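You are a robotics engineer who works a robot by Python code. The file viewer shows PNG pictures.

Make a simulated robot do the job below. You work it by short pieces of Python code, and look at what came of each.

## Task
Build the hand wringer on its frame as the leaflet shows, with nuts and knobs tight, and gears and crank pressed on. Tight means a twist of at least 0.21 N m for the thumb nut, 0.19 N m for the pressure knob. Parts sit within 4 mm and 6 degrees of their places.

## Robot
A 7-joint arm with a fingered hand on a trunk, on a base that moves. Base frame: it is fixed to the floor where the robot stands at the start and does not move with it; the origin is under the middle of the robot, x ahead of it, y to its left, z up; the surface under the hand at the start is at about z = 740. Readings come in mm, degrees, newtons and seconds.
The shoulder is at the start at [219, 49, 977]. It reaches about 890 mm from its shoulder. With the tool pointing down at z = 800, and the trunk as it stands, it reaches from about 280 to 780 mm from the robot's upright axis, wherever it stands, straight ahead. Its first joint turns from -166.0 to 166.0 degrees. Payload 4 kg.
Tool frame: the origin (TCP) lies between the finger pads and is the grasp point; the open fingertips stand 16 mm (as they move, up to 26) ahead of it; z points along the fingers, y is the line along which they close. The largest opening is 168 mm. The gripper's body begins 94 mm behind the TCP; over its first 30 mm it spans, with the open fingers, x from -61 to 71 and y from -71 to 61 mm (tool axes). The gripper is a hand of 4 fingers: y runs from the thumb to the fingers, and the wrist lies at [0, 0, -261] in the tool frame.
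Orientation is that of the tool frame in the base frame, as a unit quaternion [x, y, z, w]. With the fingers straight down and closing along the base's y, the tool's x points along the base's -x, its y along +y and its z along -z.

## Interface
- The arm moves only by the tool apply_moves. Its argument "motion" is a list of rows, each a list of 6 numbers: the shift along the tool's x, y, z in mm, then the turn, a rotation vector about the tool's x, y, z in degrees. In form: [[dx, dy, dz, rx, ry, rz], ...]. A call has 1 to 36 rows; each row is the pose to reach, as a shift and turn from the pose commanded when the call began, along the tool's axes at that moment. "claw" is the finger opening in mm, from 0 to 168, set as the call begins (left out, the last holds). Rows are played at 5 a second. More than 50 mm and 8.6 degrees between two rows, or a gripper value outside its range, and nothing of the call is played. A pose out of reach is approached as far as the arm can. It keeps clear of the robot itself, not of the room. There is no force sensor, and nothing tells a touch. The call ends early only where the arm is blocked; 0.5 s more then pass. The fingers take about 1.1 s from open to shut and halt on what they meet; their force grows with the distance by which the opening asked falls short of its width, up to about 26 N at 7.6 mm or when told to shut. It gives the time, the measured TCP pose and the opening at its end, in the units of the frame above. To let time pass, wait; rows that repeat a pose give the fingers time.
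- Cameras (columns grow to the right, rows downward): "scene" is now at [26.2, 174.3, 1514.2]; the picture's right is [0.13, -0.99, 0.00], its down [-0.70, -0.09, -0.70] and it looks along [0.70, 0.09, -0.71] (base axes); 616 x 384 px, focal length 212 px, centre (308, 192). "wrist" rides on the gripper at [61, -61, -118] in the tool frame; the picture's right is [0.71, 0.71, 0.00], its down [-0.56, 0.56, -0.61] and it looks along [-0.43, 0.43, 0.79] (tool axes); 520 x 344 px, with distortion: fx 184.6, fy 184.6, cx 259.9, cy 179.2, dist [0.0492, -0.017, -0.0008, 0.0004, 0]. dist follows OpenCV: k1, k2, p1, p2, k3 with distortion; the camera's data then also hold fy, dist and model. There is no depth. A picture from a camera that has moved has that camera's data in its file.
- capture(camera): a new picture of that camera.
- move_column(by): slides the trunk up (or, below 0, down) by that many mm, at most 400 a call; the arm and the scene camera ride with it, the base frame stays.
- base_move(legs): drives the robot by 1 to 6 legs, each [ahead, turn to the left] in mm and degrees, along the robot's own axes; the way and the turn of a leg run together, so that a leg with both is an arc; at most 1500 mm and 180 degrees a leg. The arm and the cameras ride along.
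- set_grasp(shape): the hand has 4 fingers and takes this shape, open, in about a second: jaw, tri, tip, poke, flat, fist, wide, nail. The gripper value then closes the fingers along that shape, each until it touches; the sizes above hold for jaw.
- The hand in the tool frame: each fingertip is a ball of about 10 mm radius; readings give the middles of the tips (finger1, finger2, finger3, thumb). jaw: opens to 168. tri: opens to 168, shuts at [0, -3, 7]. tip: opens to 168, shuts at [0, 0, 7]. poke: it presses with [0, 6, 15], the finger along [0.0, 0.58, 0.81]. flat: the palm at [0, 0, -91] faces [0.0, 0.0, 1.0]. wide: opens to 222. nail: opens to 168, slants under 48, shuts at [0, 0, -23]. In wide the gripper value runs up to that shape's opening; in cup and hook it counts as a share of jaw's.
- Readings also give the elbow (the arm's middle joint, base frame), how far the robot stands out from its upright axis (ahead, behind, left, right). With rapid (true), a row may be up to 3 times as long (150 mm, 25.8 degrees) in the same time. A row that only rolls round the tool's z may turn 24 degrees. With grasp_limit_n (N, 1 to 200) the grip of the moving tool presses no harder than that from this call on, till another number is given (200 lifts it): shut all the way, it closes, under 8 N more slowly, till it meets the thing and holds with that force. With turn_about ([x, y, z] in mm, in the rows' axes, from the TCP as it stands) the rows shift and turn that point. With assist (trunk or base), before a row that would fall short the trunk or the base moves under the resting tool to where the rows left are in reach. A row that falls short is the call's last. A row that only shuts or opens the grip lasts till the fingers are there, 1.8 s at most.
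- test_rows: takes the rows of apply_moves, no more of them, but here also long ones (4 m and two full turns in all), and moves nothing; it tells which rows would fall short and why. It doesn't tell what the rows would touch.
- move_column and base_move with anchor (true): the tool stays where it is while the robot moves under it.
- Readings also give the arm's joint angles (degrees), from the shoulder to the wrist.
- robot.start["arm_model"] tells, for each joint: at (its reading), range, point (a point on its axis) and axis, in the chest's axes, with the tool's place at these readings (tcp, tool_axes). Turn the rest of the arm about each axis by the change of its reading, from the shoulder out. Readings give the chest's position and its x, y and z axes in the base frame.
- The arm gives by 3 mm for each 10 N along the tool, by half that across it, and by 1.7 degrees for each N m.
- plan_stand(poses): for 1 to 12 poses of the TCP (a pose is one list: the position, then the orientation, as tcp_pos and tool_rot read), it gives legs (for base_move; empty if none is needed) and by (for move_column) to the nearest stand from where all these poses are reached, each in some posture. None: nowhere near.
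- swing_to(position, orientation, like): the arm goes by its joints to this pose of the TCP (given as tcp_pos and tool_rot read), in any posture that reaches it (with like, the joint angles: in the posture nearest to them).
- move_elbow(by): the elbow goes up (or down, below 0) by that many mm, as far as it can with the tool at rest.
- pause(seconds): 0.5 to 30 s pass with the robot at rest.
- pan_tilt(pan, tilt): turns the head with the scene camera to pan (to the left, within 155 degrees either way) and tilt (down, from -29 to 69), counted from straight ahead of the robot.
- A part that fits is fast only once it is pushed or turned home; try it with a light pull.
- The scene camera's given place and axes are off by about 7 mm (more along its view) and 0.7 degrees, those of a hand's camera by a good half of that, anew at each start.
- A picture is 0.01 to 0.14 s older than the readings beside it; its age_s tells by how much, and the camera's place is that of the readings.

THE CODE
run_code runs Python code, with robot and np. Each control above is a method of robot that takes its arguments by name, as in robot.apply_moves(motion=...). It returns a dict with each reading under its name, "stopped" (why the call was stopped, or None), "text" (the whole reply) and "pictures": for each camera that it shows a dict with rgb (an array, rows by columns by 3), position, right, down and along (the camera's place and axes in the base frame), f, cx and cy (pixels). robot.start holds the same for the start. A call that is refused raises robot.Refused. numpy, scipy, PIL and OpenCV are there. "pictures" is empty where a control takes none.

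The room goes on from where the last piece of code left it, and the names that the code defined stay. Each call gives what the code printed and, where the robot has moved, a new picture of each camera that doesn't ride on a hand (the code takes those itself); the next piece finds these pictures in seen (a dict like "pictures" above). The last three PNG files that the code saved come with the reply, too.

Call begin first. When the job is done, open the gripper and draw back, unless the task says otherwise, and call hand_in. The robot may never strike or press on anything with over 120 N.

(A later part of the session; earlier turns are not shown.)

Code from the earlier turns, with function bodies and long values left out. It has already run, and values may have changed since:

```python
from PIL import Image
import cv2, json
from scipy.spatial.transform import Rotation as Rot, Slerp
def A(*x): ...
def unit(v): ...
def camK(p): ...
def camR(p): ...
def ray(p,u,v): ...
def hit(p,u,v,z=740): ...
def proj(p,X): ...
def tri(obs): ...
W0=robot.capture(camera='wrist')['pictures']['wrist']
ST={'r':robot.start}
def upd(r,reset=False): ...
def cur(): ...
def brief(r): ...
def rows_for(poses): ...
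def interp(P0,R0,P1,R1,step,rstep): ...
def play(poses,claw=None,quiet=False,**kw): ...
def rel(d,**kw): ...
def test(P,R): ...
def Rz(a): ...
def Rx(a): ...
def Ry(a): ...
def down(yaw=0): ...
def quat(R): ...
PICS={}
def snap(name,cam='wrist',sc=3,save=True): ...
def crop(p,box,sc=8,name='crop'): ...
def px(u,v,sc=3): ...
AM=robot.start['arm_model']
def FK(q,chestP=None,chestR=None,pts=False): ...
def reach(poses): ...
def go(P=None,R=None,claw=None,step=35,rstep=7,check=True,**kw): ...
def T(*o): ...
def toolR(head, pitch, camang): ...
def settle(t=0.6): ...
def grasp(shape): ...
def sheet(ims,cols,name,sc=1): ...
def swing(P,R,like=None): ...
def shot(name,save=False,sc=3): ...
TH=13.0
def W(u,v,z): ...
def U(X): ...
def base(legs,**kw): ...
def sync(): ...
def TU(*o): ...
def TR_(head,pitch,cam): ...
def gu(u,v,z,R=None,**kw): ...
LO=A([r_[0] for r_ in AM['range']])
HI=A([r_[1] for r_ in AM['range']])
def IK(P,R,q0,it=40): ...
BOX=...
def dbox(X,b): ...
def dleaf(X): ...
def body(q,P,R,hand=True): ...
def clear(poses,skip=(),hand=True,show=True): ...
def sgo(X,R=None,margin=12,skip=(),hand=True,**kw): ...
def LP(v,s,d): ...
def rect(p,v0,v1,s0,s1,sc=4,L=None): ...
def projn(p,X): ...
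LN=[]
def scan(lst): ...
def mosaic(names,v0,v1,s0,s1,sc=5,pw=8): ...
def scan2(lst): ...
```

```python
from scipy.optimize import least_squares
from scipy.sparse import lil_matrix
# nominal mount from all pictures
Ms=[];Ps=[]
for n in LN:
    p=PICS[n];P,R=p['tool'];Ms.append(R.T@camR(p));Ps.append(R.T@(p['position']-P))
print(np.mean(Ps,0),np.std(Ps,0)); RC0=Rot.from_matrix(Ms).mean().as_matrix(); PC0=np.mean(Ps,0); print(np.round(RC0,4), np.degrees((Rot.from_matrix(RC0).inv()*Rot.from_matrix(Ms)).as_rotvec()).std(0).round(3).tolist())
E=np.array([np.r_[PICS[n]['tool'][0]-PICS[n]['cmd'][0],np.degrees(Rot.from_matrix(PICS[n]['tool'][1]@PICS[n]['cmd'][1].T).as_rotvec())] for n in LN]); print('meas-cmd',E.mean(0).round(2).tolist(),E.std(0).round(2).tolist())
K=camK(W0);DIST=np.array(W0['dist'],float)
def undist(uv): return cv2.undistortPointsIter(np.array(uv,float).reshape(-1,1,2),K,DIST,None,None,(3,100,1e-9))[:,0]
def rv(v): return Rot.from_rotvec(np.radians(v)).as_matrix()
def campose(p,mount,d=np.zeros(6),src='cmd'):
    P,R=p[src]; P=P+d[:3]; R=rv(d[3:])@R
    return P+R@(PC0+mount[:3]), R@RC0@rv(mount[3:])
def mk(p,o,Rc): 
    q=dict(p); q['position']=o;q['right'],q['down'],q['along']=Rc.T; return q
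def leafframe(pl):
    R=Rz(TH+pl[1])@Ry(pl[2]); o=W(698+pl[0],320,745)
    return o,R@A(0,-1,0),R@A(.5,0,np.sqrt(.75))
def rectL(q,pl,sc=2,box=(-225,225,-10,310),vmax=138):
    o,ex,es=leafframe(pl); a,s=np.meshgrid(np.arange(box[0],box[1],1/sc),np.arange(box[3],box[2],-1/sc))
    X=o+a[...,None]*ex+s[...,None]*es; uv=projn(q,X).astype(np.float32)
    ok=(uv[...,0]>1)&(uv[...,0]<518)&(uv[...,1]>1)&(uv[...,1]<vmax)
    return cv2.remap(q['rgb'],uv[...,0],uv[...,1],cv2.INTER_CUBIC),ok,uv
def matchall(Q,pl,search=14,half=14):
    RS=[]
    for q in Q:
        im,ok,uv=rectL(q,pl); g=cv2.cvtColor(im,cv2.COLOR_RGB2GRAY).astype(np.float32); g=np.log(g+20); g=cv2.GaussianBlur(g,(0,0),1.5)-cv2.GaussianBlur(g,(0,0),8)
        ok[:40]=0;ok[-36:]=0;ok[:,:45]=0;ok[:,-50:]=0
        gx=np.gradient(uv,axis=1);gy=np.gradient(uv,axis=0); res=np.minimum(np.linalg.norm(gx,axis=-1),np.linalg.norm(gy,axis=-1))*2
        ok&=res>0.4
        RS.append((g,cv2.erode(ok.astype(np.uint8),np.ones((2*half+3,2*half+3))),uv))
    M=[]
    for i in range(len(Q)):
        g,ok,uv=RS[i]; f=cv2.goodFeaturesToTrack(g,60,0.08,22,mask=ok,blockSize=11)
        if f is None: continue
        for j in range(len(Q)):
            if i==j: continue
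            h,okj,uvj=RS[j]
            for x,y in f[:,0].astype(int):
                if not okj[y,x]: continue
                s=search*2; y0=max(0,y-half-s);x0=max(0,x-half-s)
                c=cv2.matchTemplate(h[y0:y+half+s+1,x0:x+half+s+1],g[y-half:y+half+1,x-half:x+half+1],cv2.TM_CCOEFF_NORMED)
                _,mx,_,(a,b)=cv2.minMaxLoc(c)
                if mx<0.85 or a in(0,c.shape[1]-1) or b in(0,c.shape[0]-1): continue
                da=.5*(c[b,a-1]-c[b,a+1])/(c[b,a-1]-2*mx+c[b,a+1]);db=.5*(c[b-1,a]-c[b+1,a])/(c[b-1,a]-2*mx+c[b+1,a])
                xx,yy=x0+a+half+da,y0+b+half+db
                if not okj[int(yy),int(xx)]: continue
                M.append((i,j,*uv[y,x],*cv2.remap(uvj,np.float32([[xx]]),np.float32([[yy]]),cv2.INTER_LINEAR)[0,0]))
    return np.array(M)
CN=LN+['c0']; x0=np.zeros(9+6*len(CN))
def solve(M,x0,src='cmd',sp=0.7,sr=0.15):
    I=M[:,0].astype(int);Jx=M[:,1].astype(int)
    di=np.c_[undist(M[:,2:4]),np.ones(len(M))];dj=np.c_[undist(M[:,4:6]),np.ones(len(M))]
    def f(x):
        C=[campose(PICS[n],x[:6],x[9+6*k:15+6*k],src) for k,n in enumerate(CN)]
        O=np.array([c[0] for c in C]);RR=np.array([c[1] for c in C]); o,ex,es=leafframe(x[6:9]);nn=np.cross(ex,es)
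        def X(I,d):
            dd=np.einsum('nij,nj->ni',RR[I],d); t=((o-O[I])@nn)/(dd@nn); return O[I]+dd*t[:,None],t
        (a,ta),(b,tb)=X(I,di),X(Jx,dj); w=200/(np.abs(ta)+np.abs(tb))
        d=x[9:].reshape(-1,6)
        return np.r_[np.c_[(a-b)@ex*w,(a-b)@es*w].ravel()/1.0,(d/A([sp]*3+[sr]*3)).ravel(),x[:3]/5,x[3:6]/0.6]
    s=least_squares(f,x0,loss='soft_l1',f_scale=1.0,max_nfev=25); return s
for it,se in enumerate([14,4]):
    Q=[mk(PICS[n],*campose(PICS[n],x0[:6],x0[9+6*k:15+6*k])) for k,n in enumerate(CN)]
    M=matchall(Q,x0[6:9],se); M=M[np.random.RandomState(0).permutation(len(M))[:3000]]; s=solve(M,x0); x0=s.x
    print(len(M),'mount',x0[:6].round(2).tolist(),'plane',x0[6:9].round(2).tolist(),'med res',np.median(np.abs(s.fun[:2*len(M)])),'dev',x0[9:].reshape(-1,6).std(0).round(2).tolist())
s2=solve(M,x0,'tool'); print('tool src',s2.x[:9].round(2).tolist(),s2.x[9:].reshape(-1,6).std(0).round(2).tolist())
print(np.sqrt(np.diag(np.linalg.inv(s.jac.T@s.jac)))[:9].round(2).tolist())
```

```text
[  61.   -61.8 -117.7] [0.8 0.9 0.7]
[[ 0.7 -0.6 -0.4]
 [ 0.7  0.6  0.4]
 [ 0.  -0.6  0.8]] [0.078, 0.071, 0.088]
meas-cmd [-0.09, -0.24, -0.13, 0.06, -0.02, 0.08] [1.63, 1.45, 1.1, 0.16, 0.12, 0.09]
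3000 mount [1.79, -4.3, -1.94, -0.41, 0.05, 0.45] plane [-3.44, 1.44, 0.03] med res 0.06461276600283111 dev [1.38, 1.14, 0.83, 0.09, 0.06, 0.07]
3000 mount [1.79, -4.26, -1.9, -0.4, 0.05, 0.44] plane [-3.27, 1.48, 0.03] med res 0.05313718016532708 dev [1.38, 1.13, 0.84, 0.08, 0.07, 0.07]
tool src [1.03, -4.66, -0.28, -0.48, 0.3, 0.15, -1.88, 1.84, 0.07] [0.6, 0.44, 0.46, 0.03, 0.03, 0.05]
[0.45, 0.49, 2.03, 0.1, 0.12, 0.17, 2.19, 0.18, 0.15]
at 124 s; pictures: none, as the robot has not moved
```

```python
def addavg(p):
    P,R=p['tool']; R2=camR(p)@RC0.T; P2=p['position']-R2@PC0
    p['avg']=((P+P2)/2,Rot.from_matrix([R,R2]).mean().as_matrix())
for n in PICS:
    if 'tool' in PICS[n] and 'dist' in PICS[n]: addavg(PICS[n])
CN=LN+['c0','b1','b2','b3','b4']; GRP=np.array([n[0]=='b' for n in CN])
def solve(M,x0,src='avg',sp=0.5,sr=0.08):
    I=M[:,0].astype(int);Jx=M[:,1].astype(int)
    di=np.c_[undist(M[:,2:4]),np.ones(len(M))];dj=np.c_[undist(M[:,4:6]),np.ones(len(M))]
    def f(x):
        C=[cp(x,k) for k,n in enumerate(CN)]
        O=np.array([c[0] for c in C]);RR=np.array([c[1] for c in C]); o,ex,es=leafframe(x[6:9]);nn=np.cross(ex,es)
        def X(I,d):
            dd=np.einsum('nij,nj->ni',RR[I],d); t=((o-O[I])@nn)/(dd@nn); return O[I]+dd*t[:,None],t
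        (a,ta),(b,tb)=X(I,di),X(Jx,dj); w=200/(np.abs(ta)+np.abs(tb))
        d=x[9:-3].reshape(-1,6)
        return np.r_[np.c_[(a-b)@ex*w,(a-b)@es*w].ravel()/1.0,(d/A([sp]*3+[sr]*3)).ravel(),x[:3]/5,x[3:6]/0.6,x[-3:]/A(5,5,1)]
    return least_squares(f,x0,loss='soft_l1',f_scale=1.5,max_nfev=25)
def cp(x,k):
    o,R=campose(PICS[CN[k]],x[:6],x[9+6*k:15+6*k],'avg')
    if GRP[k]: c=W(600,250,0); o=Rz(x[-1])@(o-c)+c+A(x[-3],x[-2],0); R=Rz(x[-1])@R
    return o,R
x1=np.r_[s2.x,np.zeros(24+3)]
for it,se in enumerate([10,4]):
    Q=[mk(PICS[n],*cp(x1,k)) for k,n in enumerate(CN)]
    M=matchall(Q,x1[6:9],se); M=M[np.random.RandomState(0).permutation(len(M))[:4000]]; s=solve(M,x1); x1=s.x
    print(len(M),GRP[M[:,0].astype(int)].sum(),'mount',x1[:6].round(2).tolist(),'plane',x1[6:9].round(2).tolist(),'base',x1[-3:].round(2).tolist(),'dev',x1[9:-3].reshape(-1,6).std(0).round(2).tolist())
print(np.sqrt(np.diag(np.linalg.inv(s.jac.T@s.jac)))[[0,1,2,3,4,5,6,7,8,-3,-2,-1]].round(2).tolist())
MOUNT=x1[:6].copy(); PL=x1[6:9].copy()
Q=[mk(PICS[n],*cp(x1,k)) for k,n in enumerate(CN)]
def mosaic(Q,box,sc,pw=6):
    acc=0;wa=0
    for q in Q:
        im,ok,uv=rectL(q,PL,sc,box)
        gx=np.gradient(uv,axis=1).astype(float);gy=np.gradient(uv,axis=0).astype(float)
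        det=np.abs(gx[...,0]*gy[...,1]-gx[...,1]*gy[...,0])*sc*sc; tr=(gx**2).sum(-1)*sc*sc+(gy**2).sum(-1)*sc*sc
        smin=np.sqrt(np.maximum(tr/2-np.sqrt(np.maximum(tr*tr/4-det*det,0)),0))
        ok=cv2.erode(ok.astype(np.uint8),np.ones((5,5)))>0
        w=np.where(ok,np.minimum(smin,5)**pw,0)*np.clip(uv[...,1]/8,0,1); acc=acc+im*w[...,None];wa=wa+w
    im=acc/np.maximum(wa,1e-20)[...,None]
    im=im+0.9*(im-cv2.GaussianBlur(im,(0,0),sc*0.5))
    return np.clip(im*1.25,0,255).astype(np.uint8)
Image.fromarray(mosaic(Q,(-212,2,85,275),8)).save('m1.png')
Image.fromarray(mosaic(Q,(-5,215,85,275),7)).save('m2.png')
Image.fromarray(mosaic(Q,(-212,215,-5,100),4.5)).save('m3.png')
```

```text
4000 643 mount [1.1, -4.74, -1.32, -0.45, 0.21, 0.29] plane [-2.52, 1.69, -0.02] base [1.2, 0.58, 0.01] dev [0.37, 0.26, 0.29, 0.01, 0.01, 0.02]
4000 668 mount [1.14, -4.74, -1.33, -0.46, 0.21, 0.29] plane [-2.57, 1.71, -0.0] base [1.18, 0.67, -0.02] dev [0.37, 0.26, 0.29, 0.02, 0.01, 0.02]
[0.26, 0.29, 1.03, 0.06, 0.06, 0.07, 1.06, 0.08, 0.09, 0.9, 0.68, 0.12]
at 124 s; pictures: m1.png, m2.png, m3.png
```

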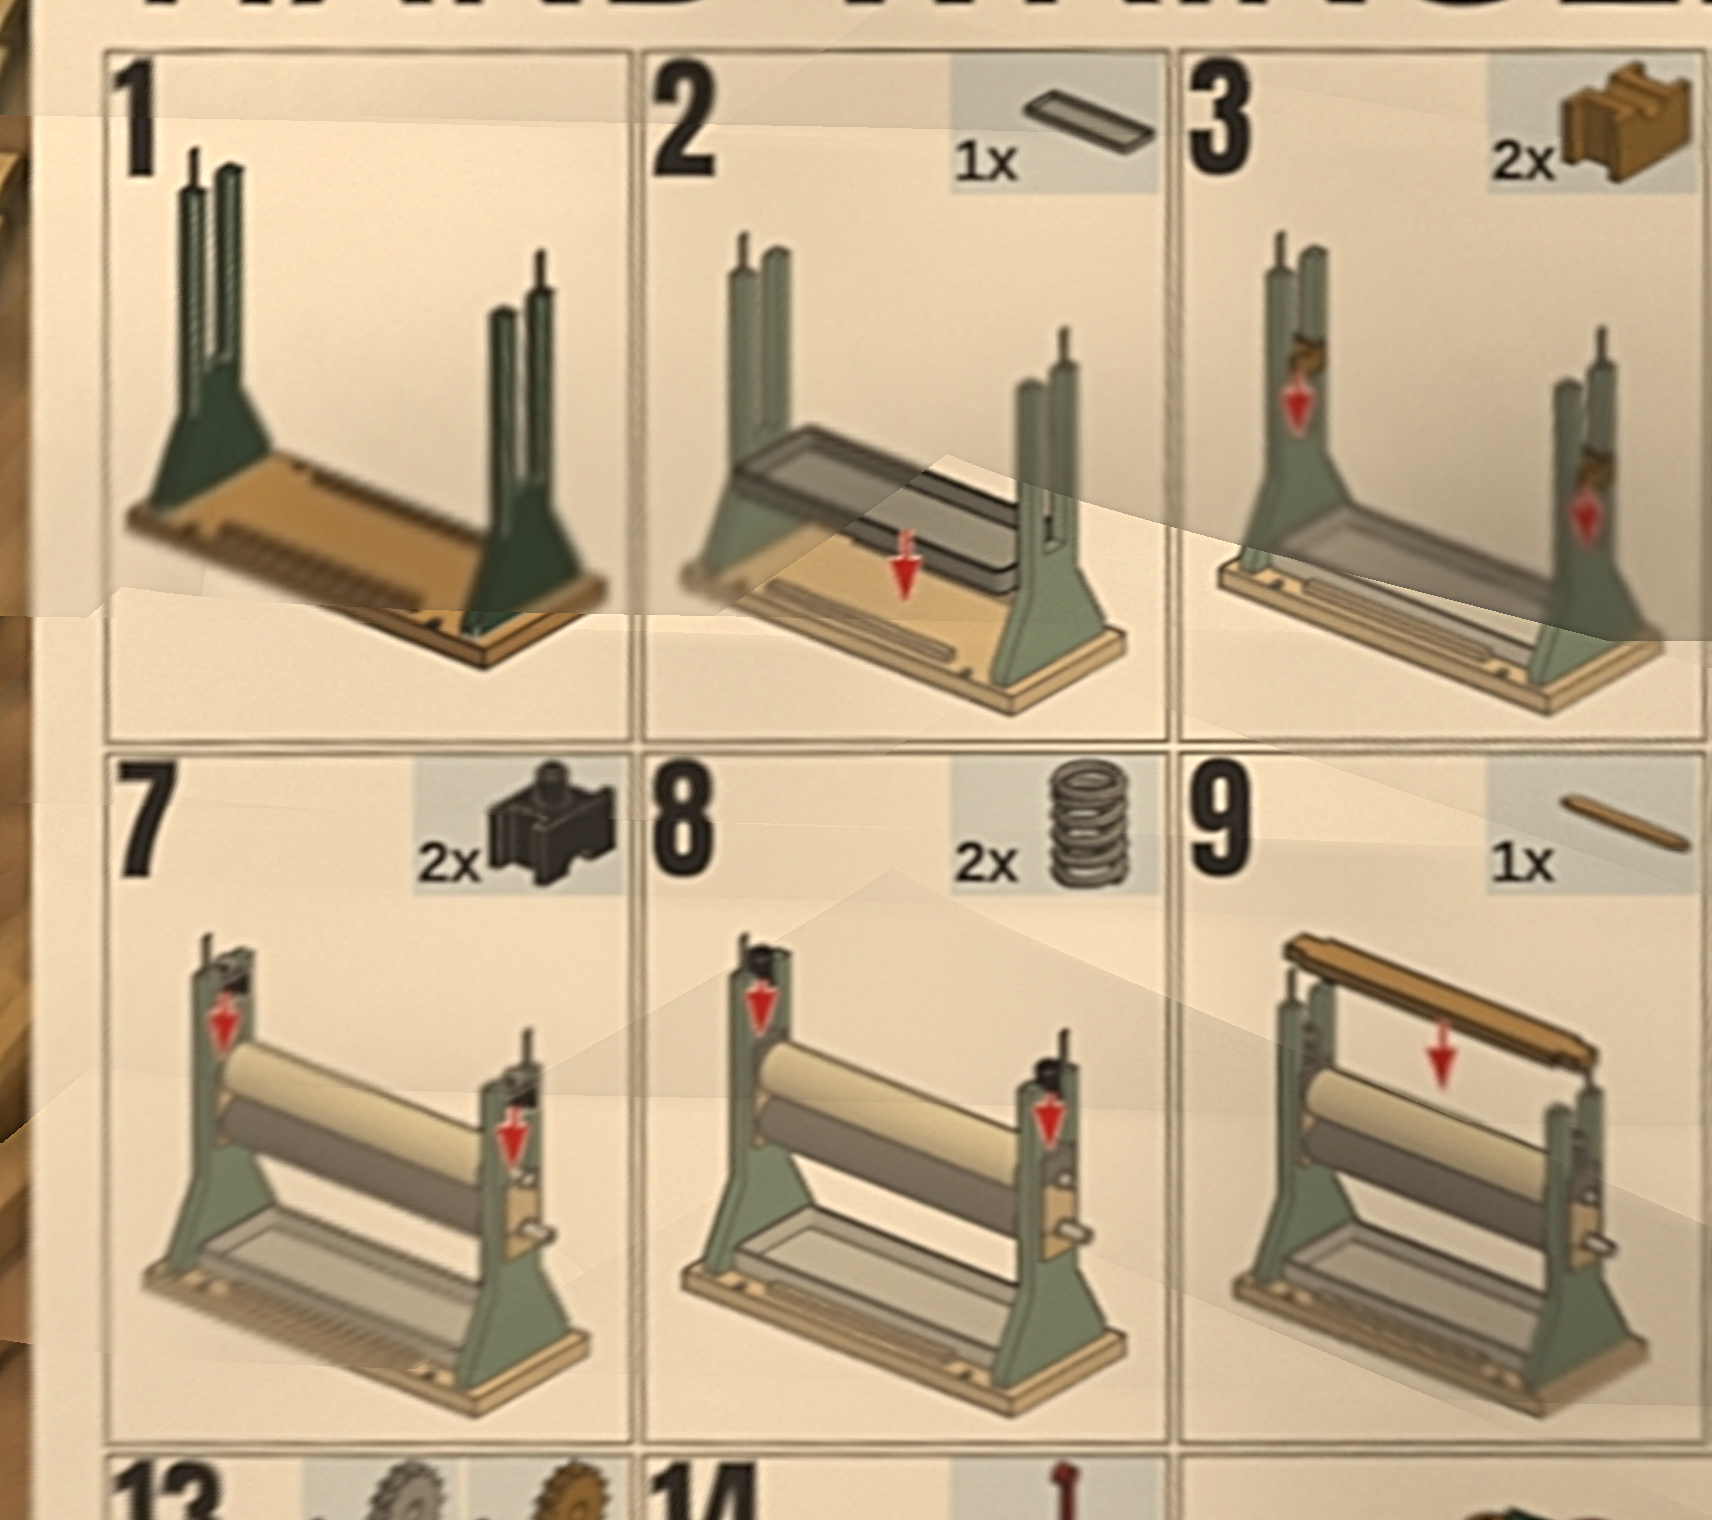

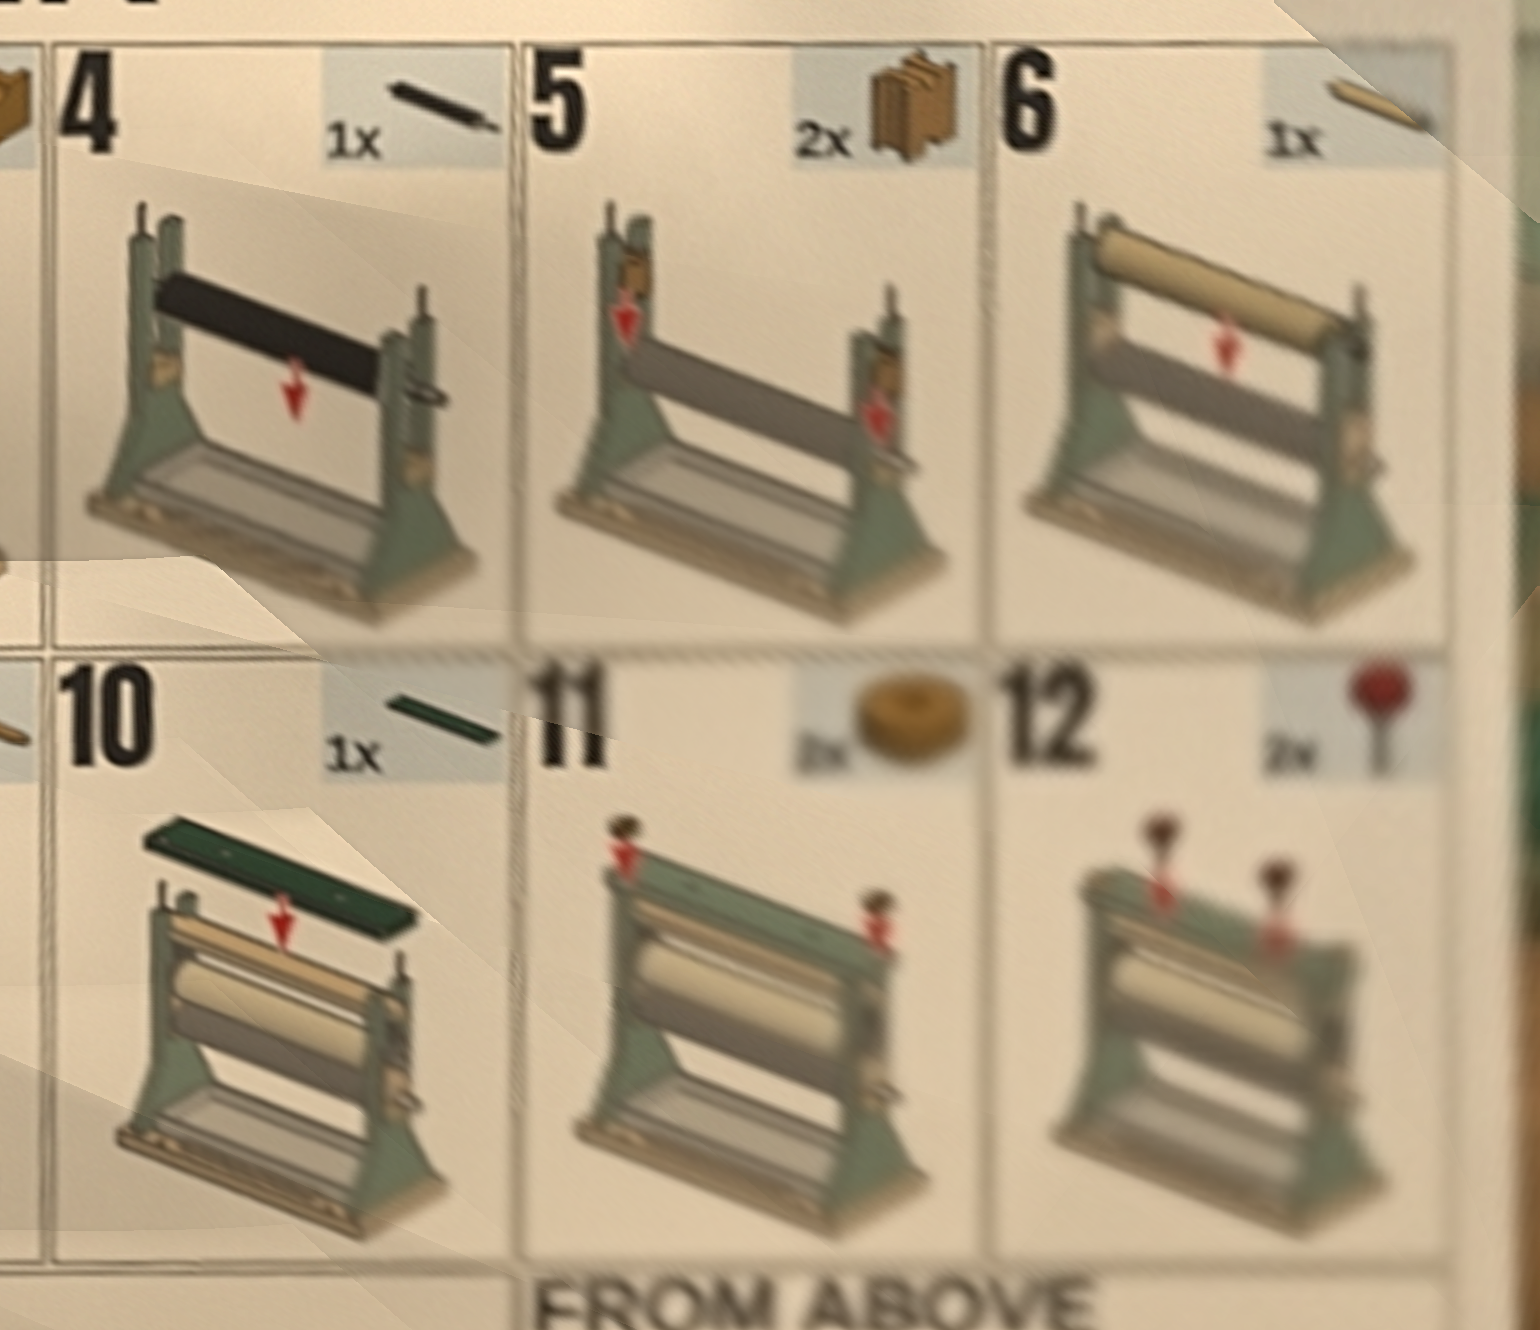

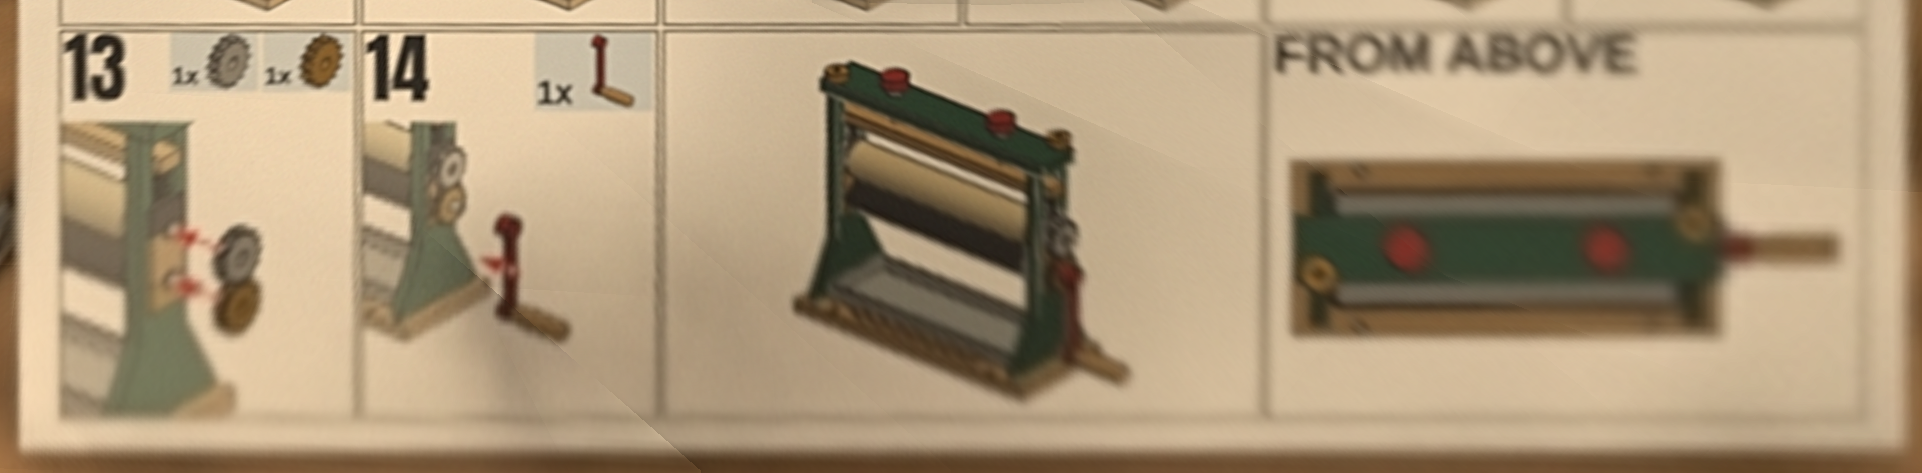

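```python
def cal(p):
    if 'raw' not in p: p['raw']={k:p[k] for k in('position','right','down','along')}
    o,R=campose(p,MOUNT,src='avg'); p['position']=o;p['right'],p['down'],p['along']=R.T
for n in PICS:
    if 'avg' in PICS[n]: cal(PICS[n])
def shot(name,save=False,sc=3,t=0.5):
    if t: settle(t)
    p=snap(name,save=save,sc=sc); p['cmd']=(ST['P'].copy(),ST['R'].copy()); p['base']=ST['r']['robot x, y, heading']; addavg(p); cal(p); return p
sgo((620,420,1110),TR_(0,65,90),quiet=True); sgo((620,420,1110),TR_(0,65,0),quiet=True)
base([[70,0]]); sync()
ims=[]
for i,(X,h,pi,c) in enumerate([((860,520,1080),10,68,0),((880,380,1080),0,65,0),((880,230,1080),-10,65,0)]):
    try: sgo(X,TR_(h,pi,c)); shot('d%d'%i,True,2)
    except RuntimeError as e: print(i,str(e)[:400])
```

```text
base [-6.9, 337.6, 13.4] -> [67.3, 354.1, 13.6] None stands out [595.0, 255.0, 267.0, 267.0]
t 131.9 tcp [ 576.2  562.5 1111.5] err [-0.6 -2.1  0.4] rot err 0.0 grip 4.2 J [-23.7, 16.2, -20.8, 111.3, 7.5, 64.7, 135.4] 
t 133.6 tcp [ 721.7  699.6 1079.4] err [ 0.7 -0.5 -0.6] rot err 0.2 grip 4.2 J [-22.7, 7.4, 23.7, 65.7, 6.2, 68.7, 134.7] 
t 135.6 tcp [ 774.7  568.5 1079.9] err [ 2.7  0.3 -0.1] rot err 0.1 grip 4.2 J [-13.7, 12.6, 19.4, 72.9, 1.1, 62.6, 135.6] 
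t 137.5 tcp [ 804.9  423.3 1080. ] err [-0.8  1.2  0. ] rot err 0.3 grip 4.2 J [-3.0, 17.0, 20.4, 71.5, -3.9, 63.1, 135.2]
at 138 s; pictures: scene, d0.png, d1.png, d2.png
```

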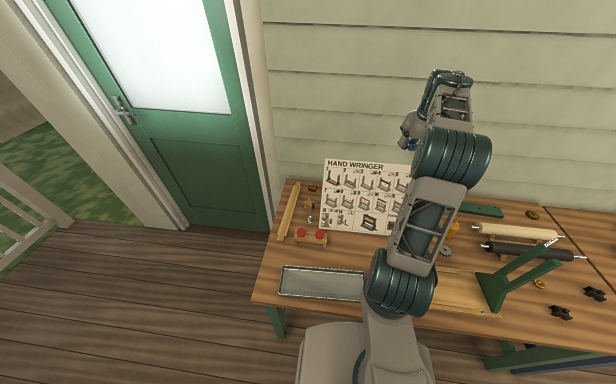

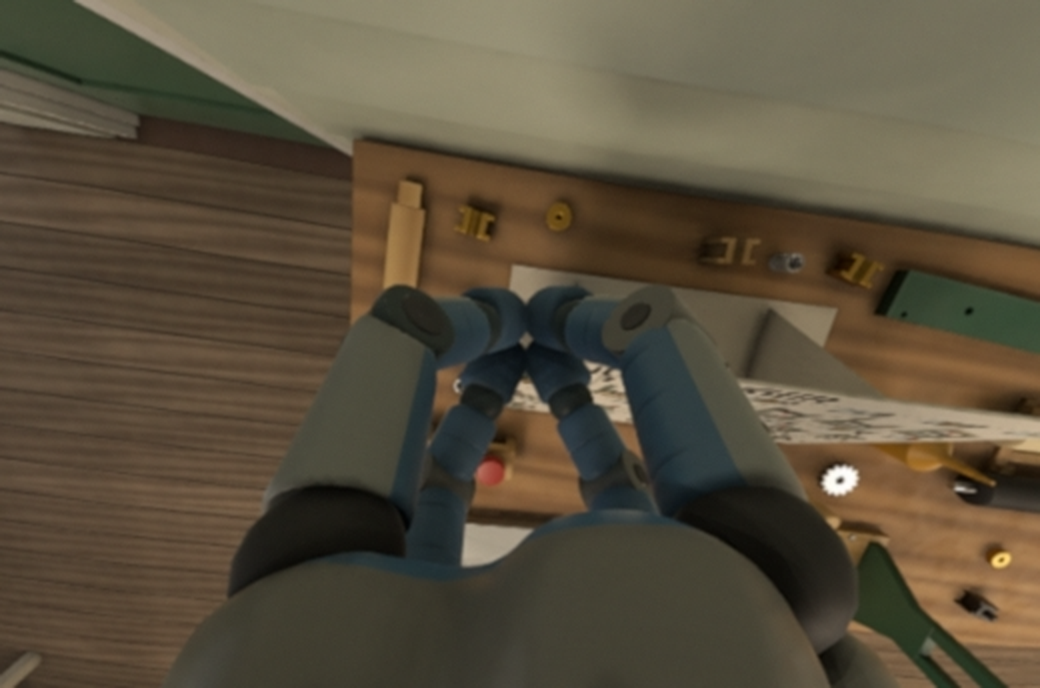

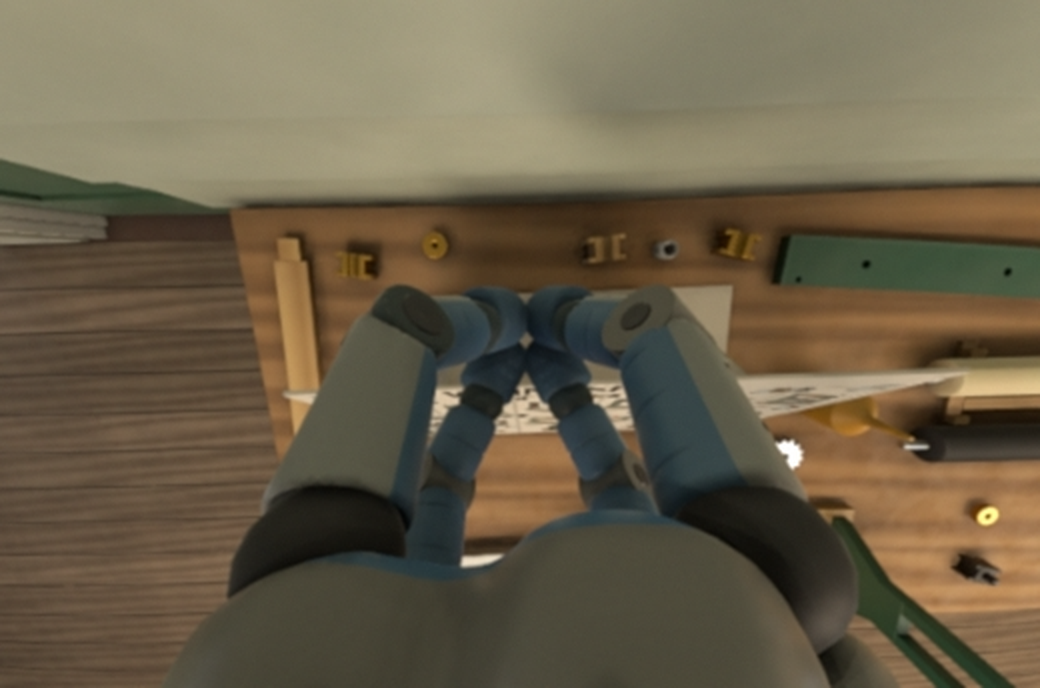

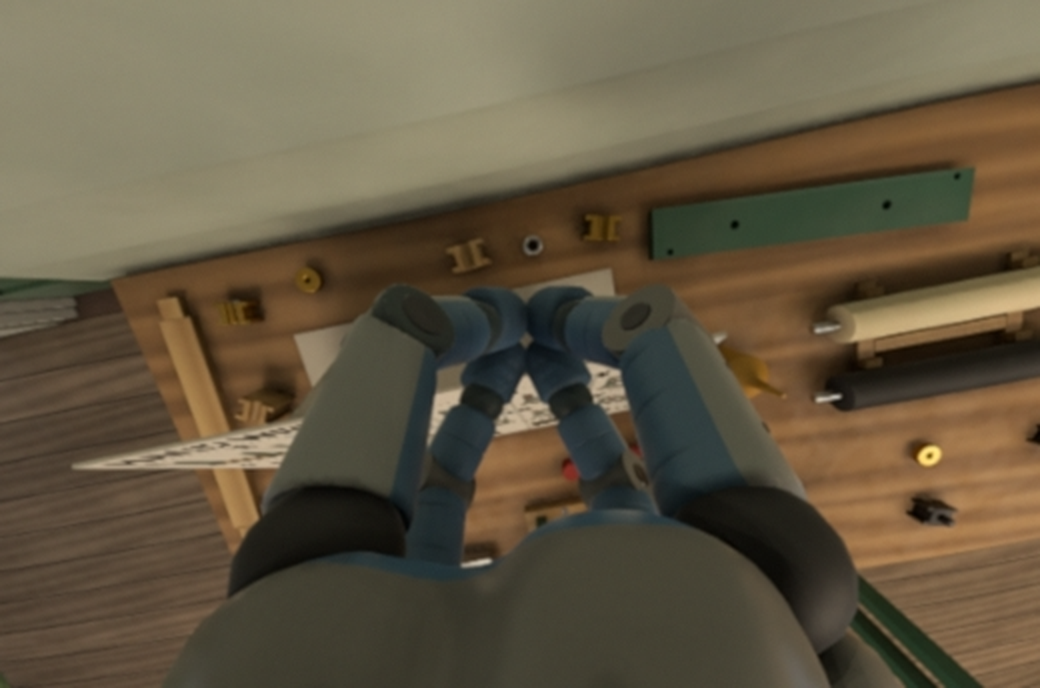

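```python
def TU(*o,sc=3,name=''):
    obs=[(PICS[n],*px(u,v,sc)) for n,u,v in o]
    X,e=tri(obs); print(name,U(X),np.round(e,1)); return U(X)
def HU(n,u,v,z,sc=3): return U(hit(PICS[n],*px(u,v,sc),z))
def T2(name,*a): return TU(*[(n,*q) for n,q in zip(['d0','d1','d2'],a) if q],sc=2,name=name)
T2('tab BL',(354,139),(231,209),(111,279))
T2('nut',(559,216),(435,245),(309,280))
T2('brassL',(475,222),(354,265),(238,313))
T2('woodR',(740,251),(605,248),(468,256))
T2('spring',(794,262),(669,249),(533,245))
T2('brassR',(860,270),(739,244),(602,227))
T2('beam hole',(969,311),(866,264),(735,225))
T2('beam hole2',None,(1008,272),(887,204))
T2('beam corner hole',(903,315),(798,279),(670,252))
T2('stand L',(512,265),None,(295,333))
T2('stand R',(837,308),(732,285),(611,269))
T2('leaf TL',None,(282,395),(73,466))
T2('bar end',(411,181),(289,238),(170,298))
T2('nut2',(1000,559),(987,515),(929,455))
T2('gear',(840,480),(787,453),None)
print(HU('d1',500,202,742,2),HU('d2',900,112,742,2))
```

```text
tab BL [987.6 734.  736.5] [0.3 1.  1.1]
nut [945.6 487.1 751.5] [0.2 0.4 0.2]
brassL [921.9 585.3 753.3] [0.4 0.5 0.3]
woodR [938.3 284.6 787. ] [0.5 0.8 0.4]
spring [937.6 207.8 769.2] [0.1 0.3 0.2]
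brassR [942.2 124.1 762.9] [0.4 0.3 0.6]
beam hole [916.5 -29.3 759.6] [0.1 0.2 0.1]
beam hole2 [ 906.1 -193.7  764.4] [0.4 0.5]
beam corner hole [899.8  46.6 759. ] [0.4 0.3 0.3]
stand L [882.7 533.8 737.9] [0.8 0.8]
stand R [893.6 114.5 742.5] [0.3 0.2 0.2]
leaf TL [ 840.2  531.1 1004.6] [0.9 0.9]
bar end [953.6 664.5 745.8] [0.3 0.6 0.3]
nut2 [ 571.1 -271.5  755.2] [0.2 0.4 0.4]
gear [653.1   1.5 733. ] [0.7 0.8]
[994.8 406.5 742. ] [1003.6 -223.8  742. ]
at 138 s; pictures: none, as the robot has not moved
```

```python
BOX['table']=((385,-1500,700),(1000,735,740)); BOX['wall']=((1005,-2000,0),(1300,2000,2500)); BOX['knobs']=((592,482,740),(646,622,812))
def bpos():
    x,y,h=ST['r']['robot x, y, heading']; b=U([x,y,0]); return b[0],b[1],h-TH
def wrap(a): return (a+180)%360-180
def drive(u,v,h=0,rev=None):
    u0,v0,h0=bpos(); d=np.hypot(u-u0,v-v0); a=np.degrees(np.arctan2(v-v0,u-u0))
    if rev is None: rev=abs(wrap(a-h0))+abs(wrap(h-a))>abs(wrap(a+180-h0))+abs(wrap(h-a-180))
    if rev: a=wrap(a+180); d=-d
    legs=[[0,wrap(a-h0)],[d,0],[0,wrap(h-a)]] if abs(d)>3 else [[0,wrap(h-h0)]]
    legs=[l for l in legs if abs(l[0])>1 or abs(l[1])>0.3]
    if legs: r=base(legs)
    sync(); print('stand',np.round(bpos(),1))
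sgo((600,340,1140),TR_(0,80,0),quiet=True); sgo((560,340,1150),TR_(0,90,120),quiet=True)
drive(30,230,0)
ims=[]
for i,(X,h,pi,c) in enumerate([((500,150,1110),0,90,180),((440,100,1000),0,75,180),((430,160,980),0,90,135),((430,40,980),0,90,225)]):
    try: sgo(X,TR_(h,pi,c)); ims.append(shot('f%d'%i)['rgb'][:172])
    except RuntimeError as e: print(i,str(e)[:400])
sheet(ims,1,'sv',2.5)
```

```text
base [67.2, 354.1, 13.6] -> [-24.4, 228.1, 14.6] None stands out [481.0, 260.0, 267.0, 267.0]
t 150.2 tcp [ 377.8  340.1 1150.7] err [0.1 0.9 0.2] rot err 0.1 grip 4.2 J [36.6, -61.4, -13.7, 92.4, -1.0, 101.3, 41.4] 
stand [ 27.5 227.7   1.7]
t 152.5 tcp [ 454.4  260.8 1110.9] err [1.  2.2 0.9] rot err 0.5 grip 4.2 J [51.1, -58.6, -2.1, 88.9, 2.5, 93.5, -38.4] 
t 154.3 tcp [408.4 195.3 999.7] err [ 2.2 -1.1 -0.3] rot err 0.2 grip 4.2 J [58.9, -60.0, -26.8, 135.0, 1.3, 57.0, -43.4] 
t 156.6 tcp [384.2 251.4 978.8] err [ 1.2 -1.2 -1.2] rot err 0.3 grip 4.2 J [43.5, -51.9, -19.7, 132.1, 0.0, 67.8, 10.3] 
t 160.1 tcp [408.3 134.7 980.8] err [-1.7 -1.   0.8] rot err 0.2 grip 4.2 J [65.9, -55.6, -8.8, 122.0, 0.1, 67.1, -98.6]
at 161 s; pictures: scene, sv.png
```

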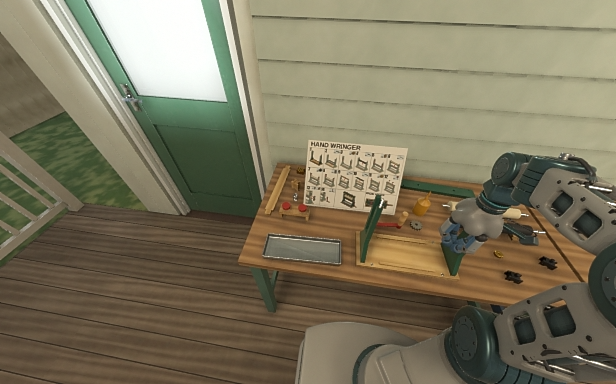

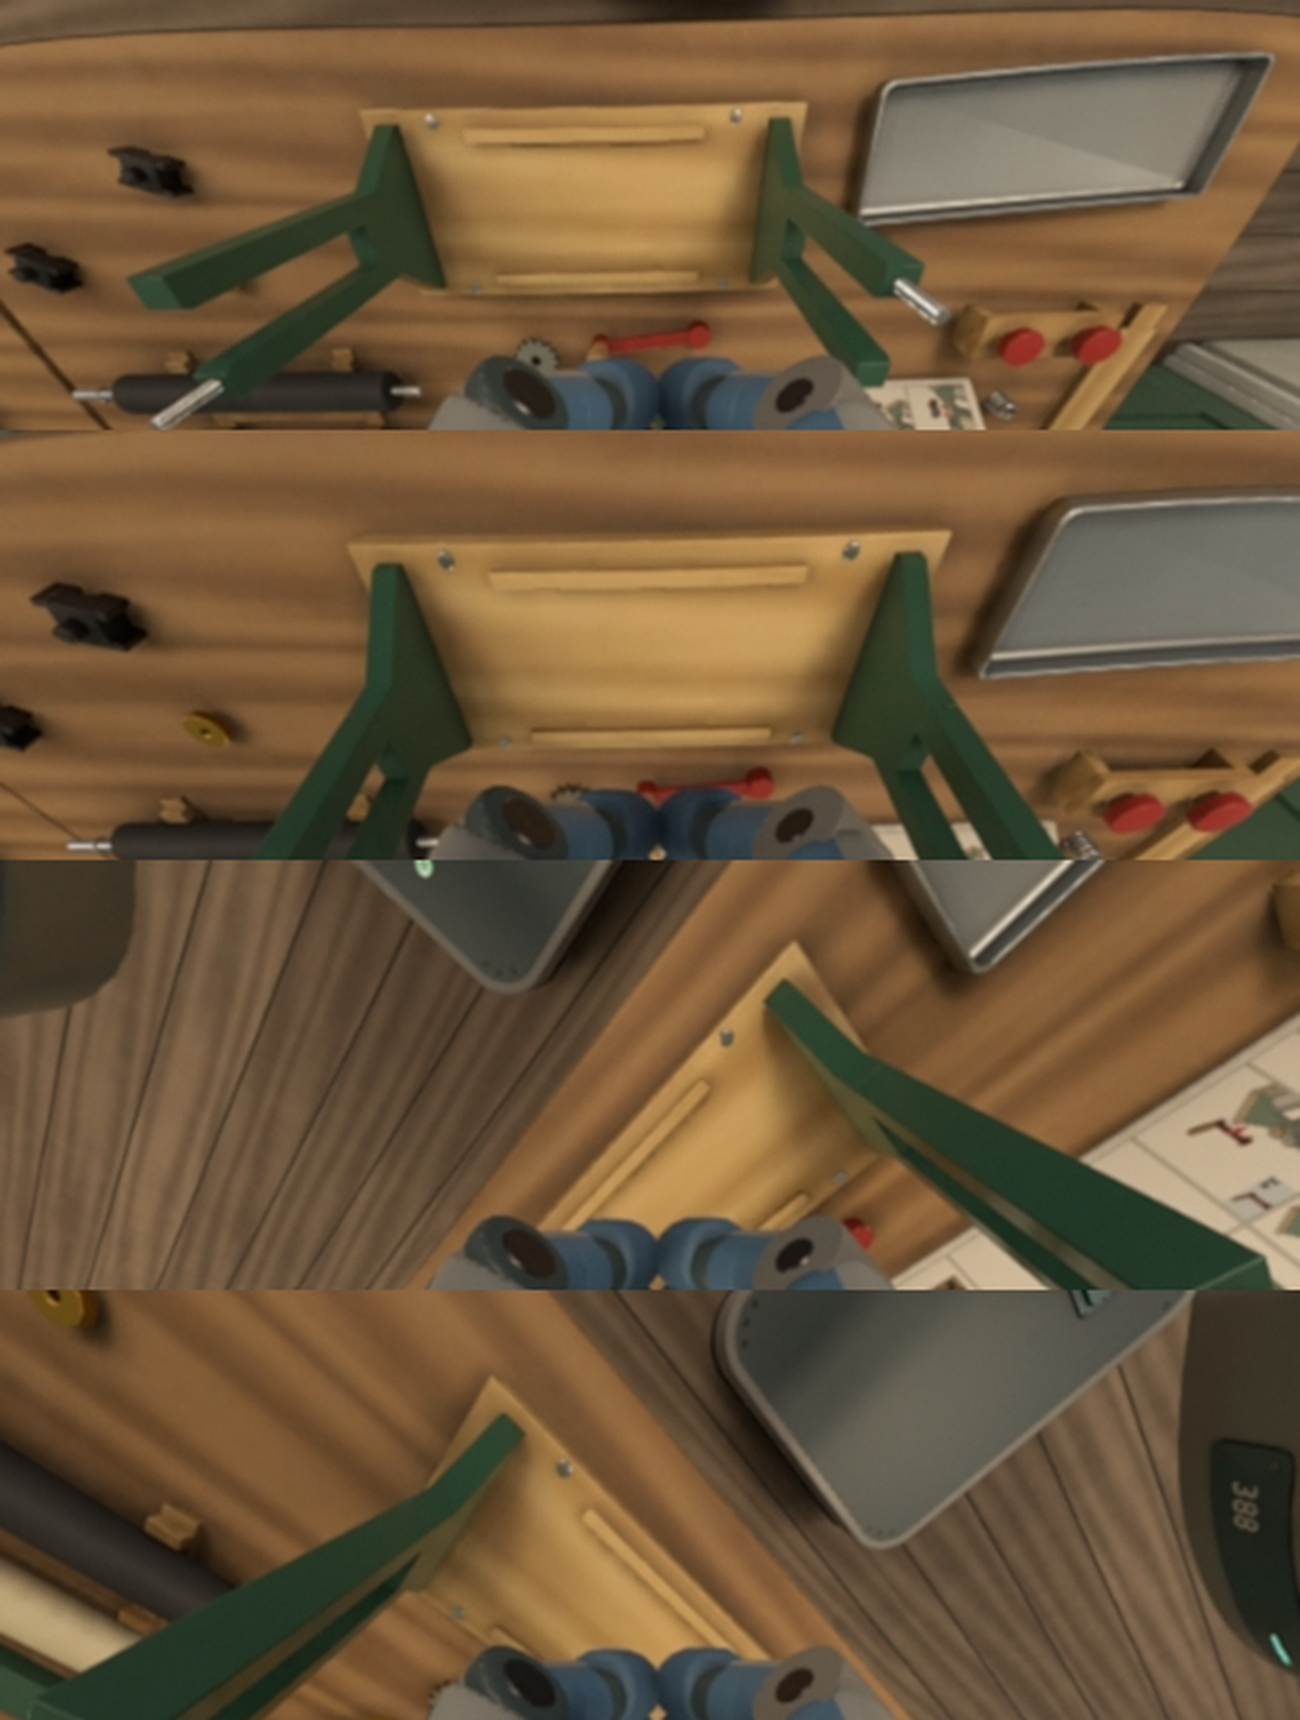

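```python
def TS(name,*a,names=('f0','f1','f2','f3'),h=430,sc=2.5):
    return TU(*[(n,q[0],q[1]-h*i) for i,(n,q) in enumerate(zip(names,a)) if q],sc=sc,name=name)
TS('base FR',(360,109),(349,543),None,(492,1376))
TS('base FL',(806,102),(951,530),(794,941),None)
TS('screw FR',(432,121),(447,560),None,(565,1468))
TS('screw FL',(736,116),(851,551),(727,1037),None)
TS('screw BR',(476,288),(506,742),None,(458,1613))
TS('screw BL',(721,284),(797,738),(840,1178),None)
TS('railF R near',(466,130),(490,573),None,(594,1511))
TS('railF L near',(703,127),(806,567),(702,1081),None)
TS('railB R near',(497,274),(532,731),None,None)
TS('railB L near',(697,272),(771,729),(801,1194),None)
TS('upR foot in',(398,125),(402,565),None,(524,1434))
TS('upR foot out',(376,126),(375,565),None,(503,1413))
TS('upL foot in',(770,118),(896,553),(765,1000),None)
TS('upL foot out',(790,118),(922,553),(786,980),None)
TS('tray BR',(861,222),(983,677),(975,971),None)
sgo((440,100,1110),TR_(0,90,180),quiet=True)
ims=[]
for i,(X,h,pi,c) in enumerate([((507,230,1100),0,90,270),((530,250,1100),0,90,180),((507,290,1100),0,90,90),((507,-20,1100),0,90,90),((530,-60,1100),0,90,180),((507,-100,1100),0,90,270)]):
    try: sgo(X,TR_(h,pi,c),quiet=True); ims.append(shot('g%d'%i)['rgb'][:172,110:410])
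    except RuntimeError as e: print(i,str(e)[:400])
sheet(ims,2,'sv',3)
```

```text
base FR [433.4 -85.9 753.1] [0.3 0.2 0.2]
base FL [426.9 278.1 754.2] [0.1 0.1 0.2]
screw FR [439.5 -28.  758. ] [0.2 0.3 0.4]
screw FL [435.6 221.5 756.6] [0.2 0.3 0.1]
screw BR [575.7 -26.5 754.4] [0.3 0.4 0.3]
screw BL [570.5 223.3 756.7] [0.2 0.2 0.3]
railF R near [443.9   0.  765.8] [0.8 0.9 0.6]
railF L near [442.1 194.4 762.1] [0.1 0.  0.1]
railB R near [560.3  -0.5 760.3] [0.1 0.2]
railB L near [555.5 196.6 765.3] [0.3 0.1 0.5]
upR foot in [442.8 -56.6 758. ] [0.2 0.2 0.2]
upR foot out [442.4 -71.6 762.2] [0.7 0.6 0.7]
upL foot in [437.2 249.9 756. ] [0.2 0.4 0.1]
upL foot out [437.2 264.8 758.5] [0.5 0.3 0.6]
tray BR [512.3 342.4 765.6] [0.7 0.7 1.8]
at 183 s; pictures: scene, sv.png
```

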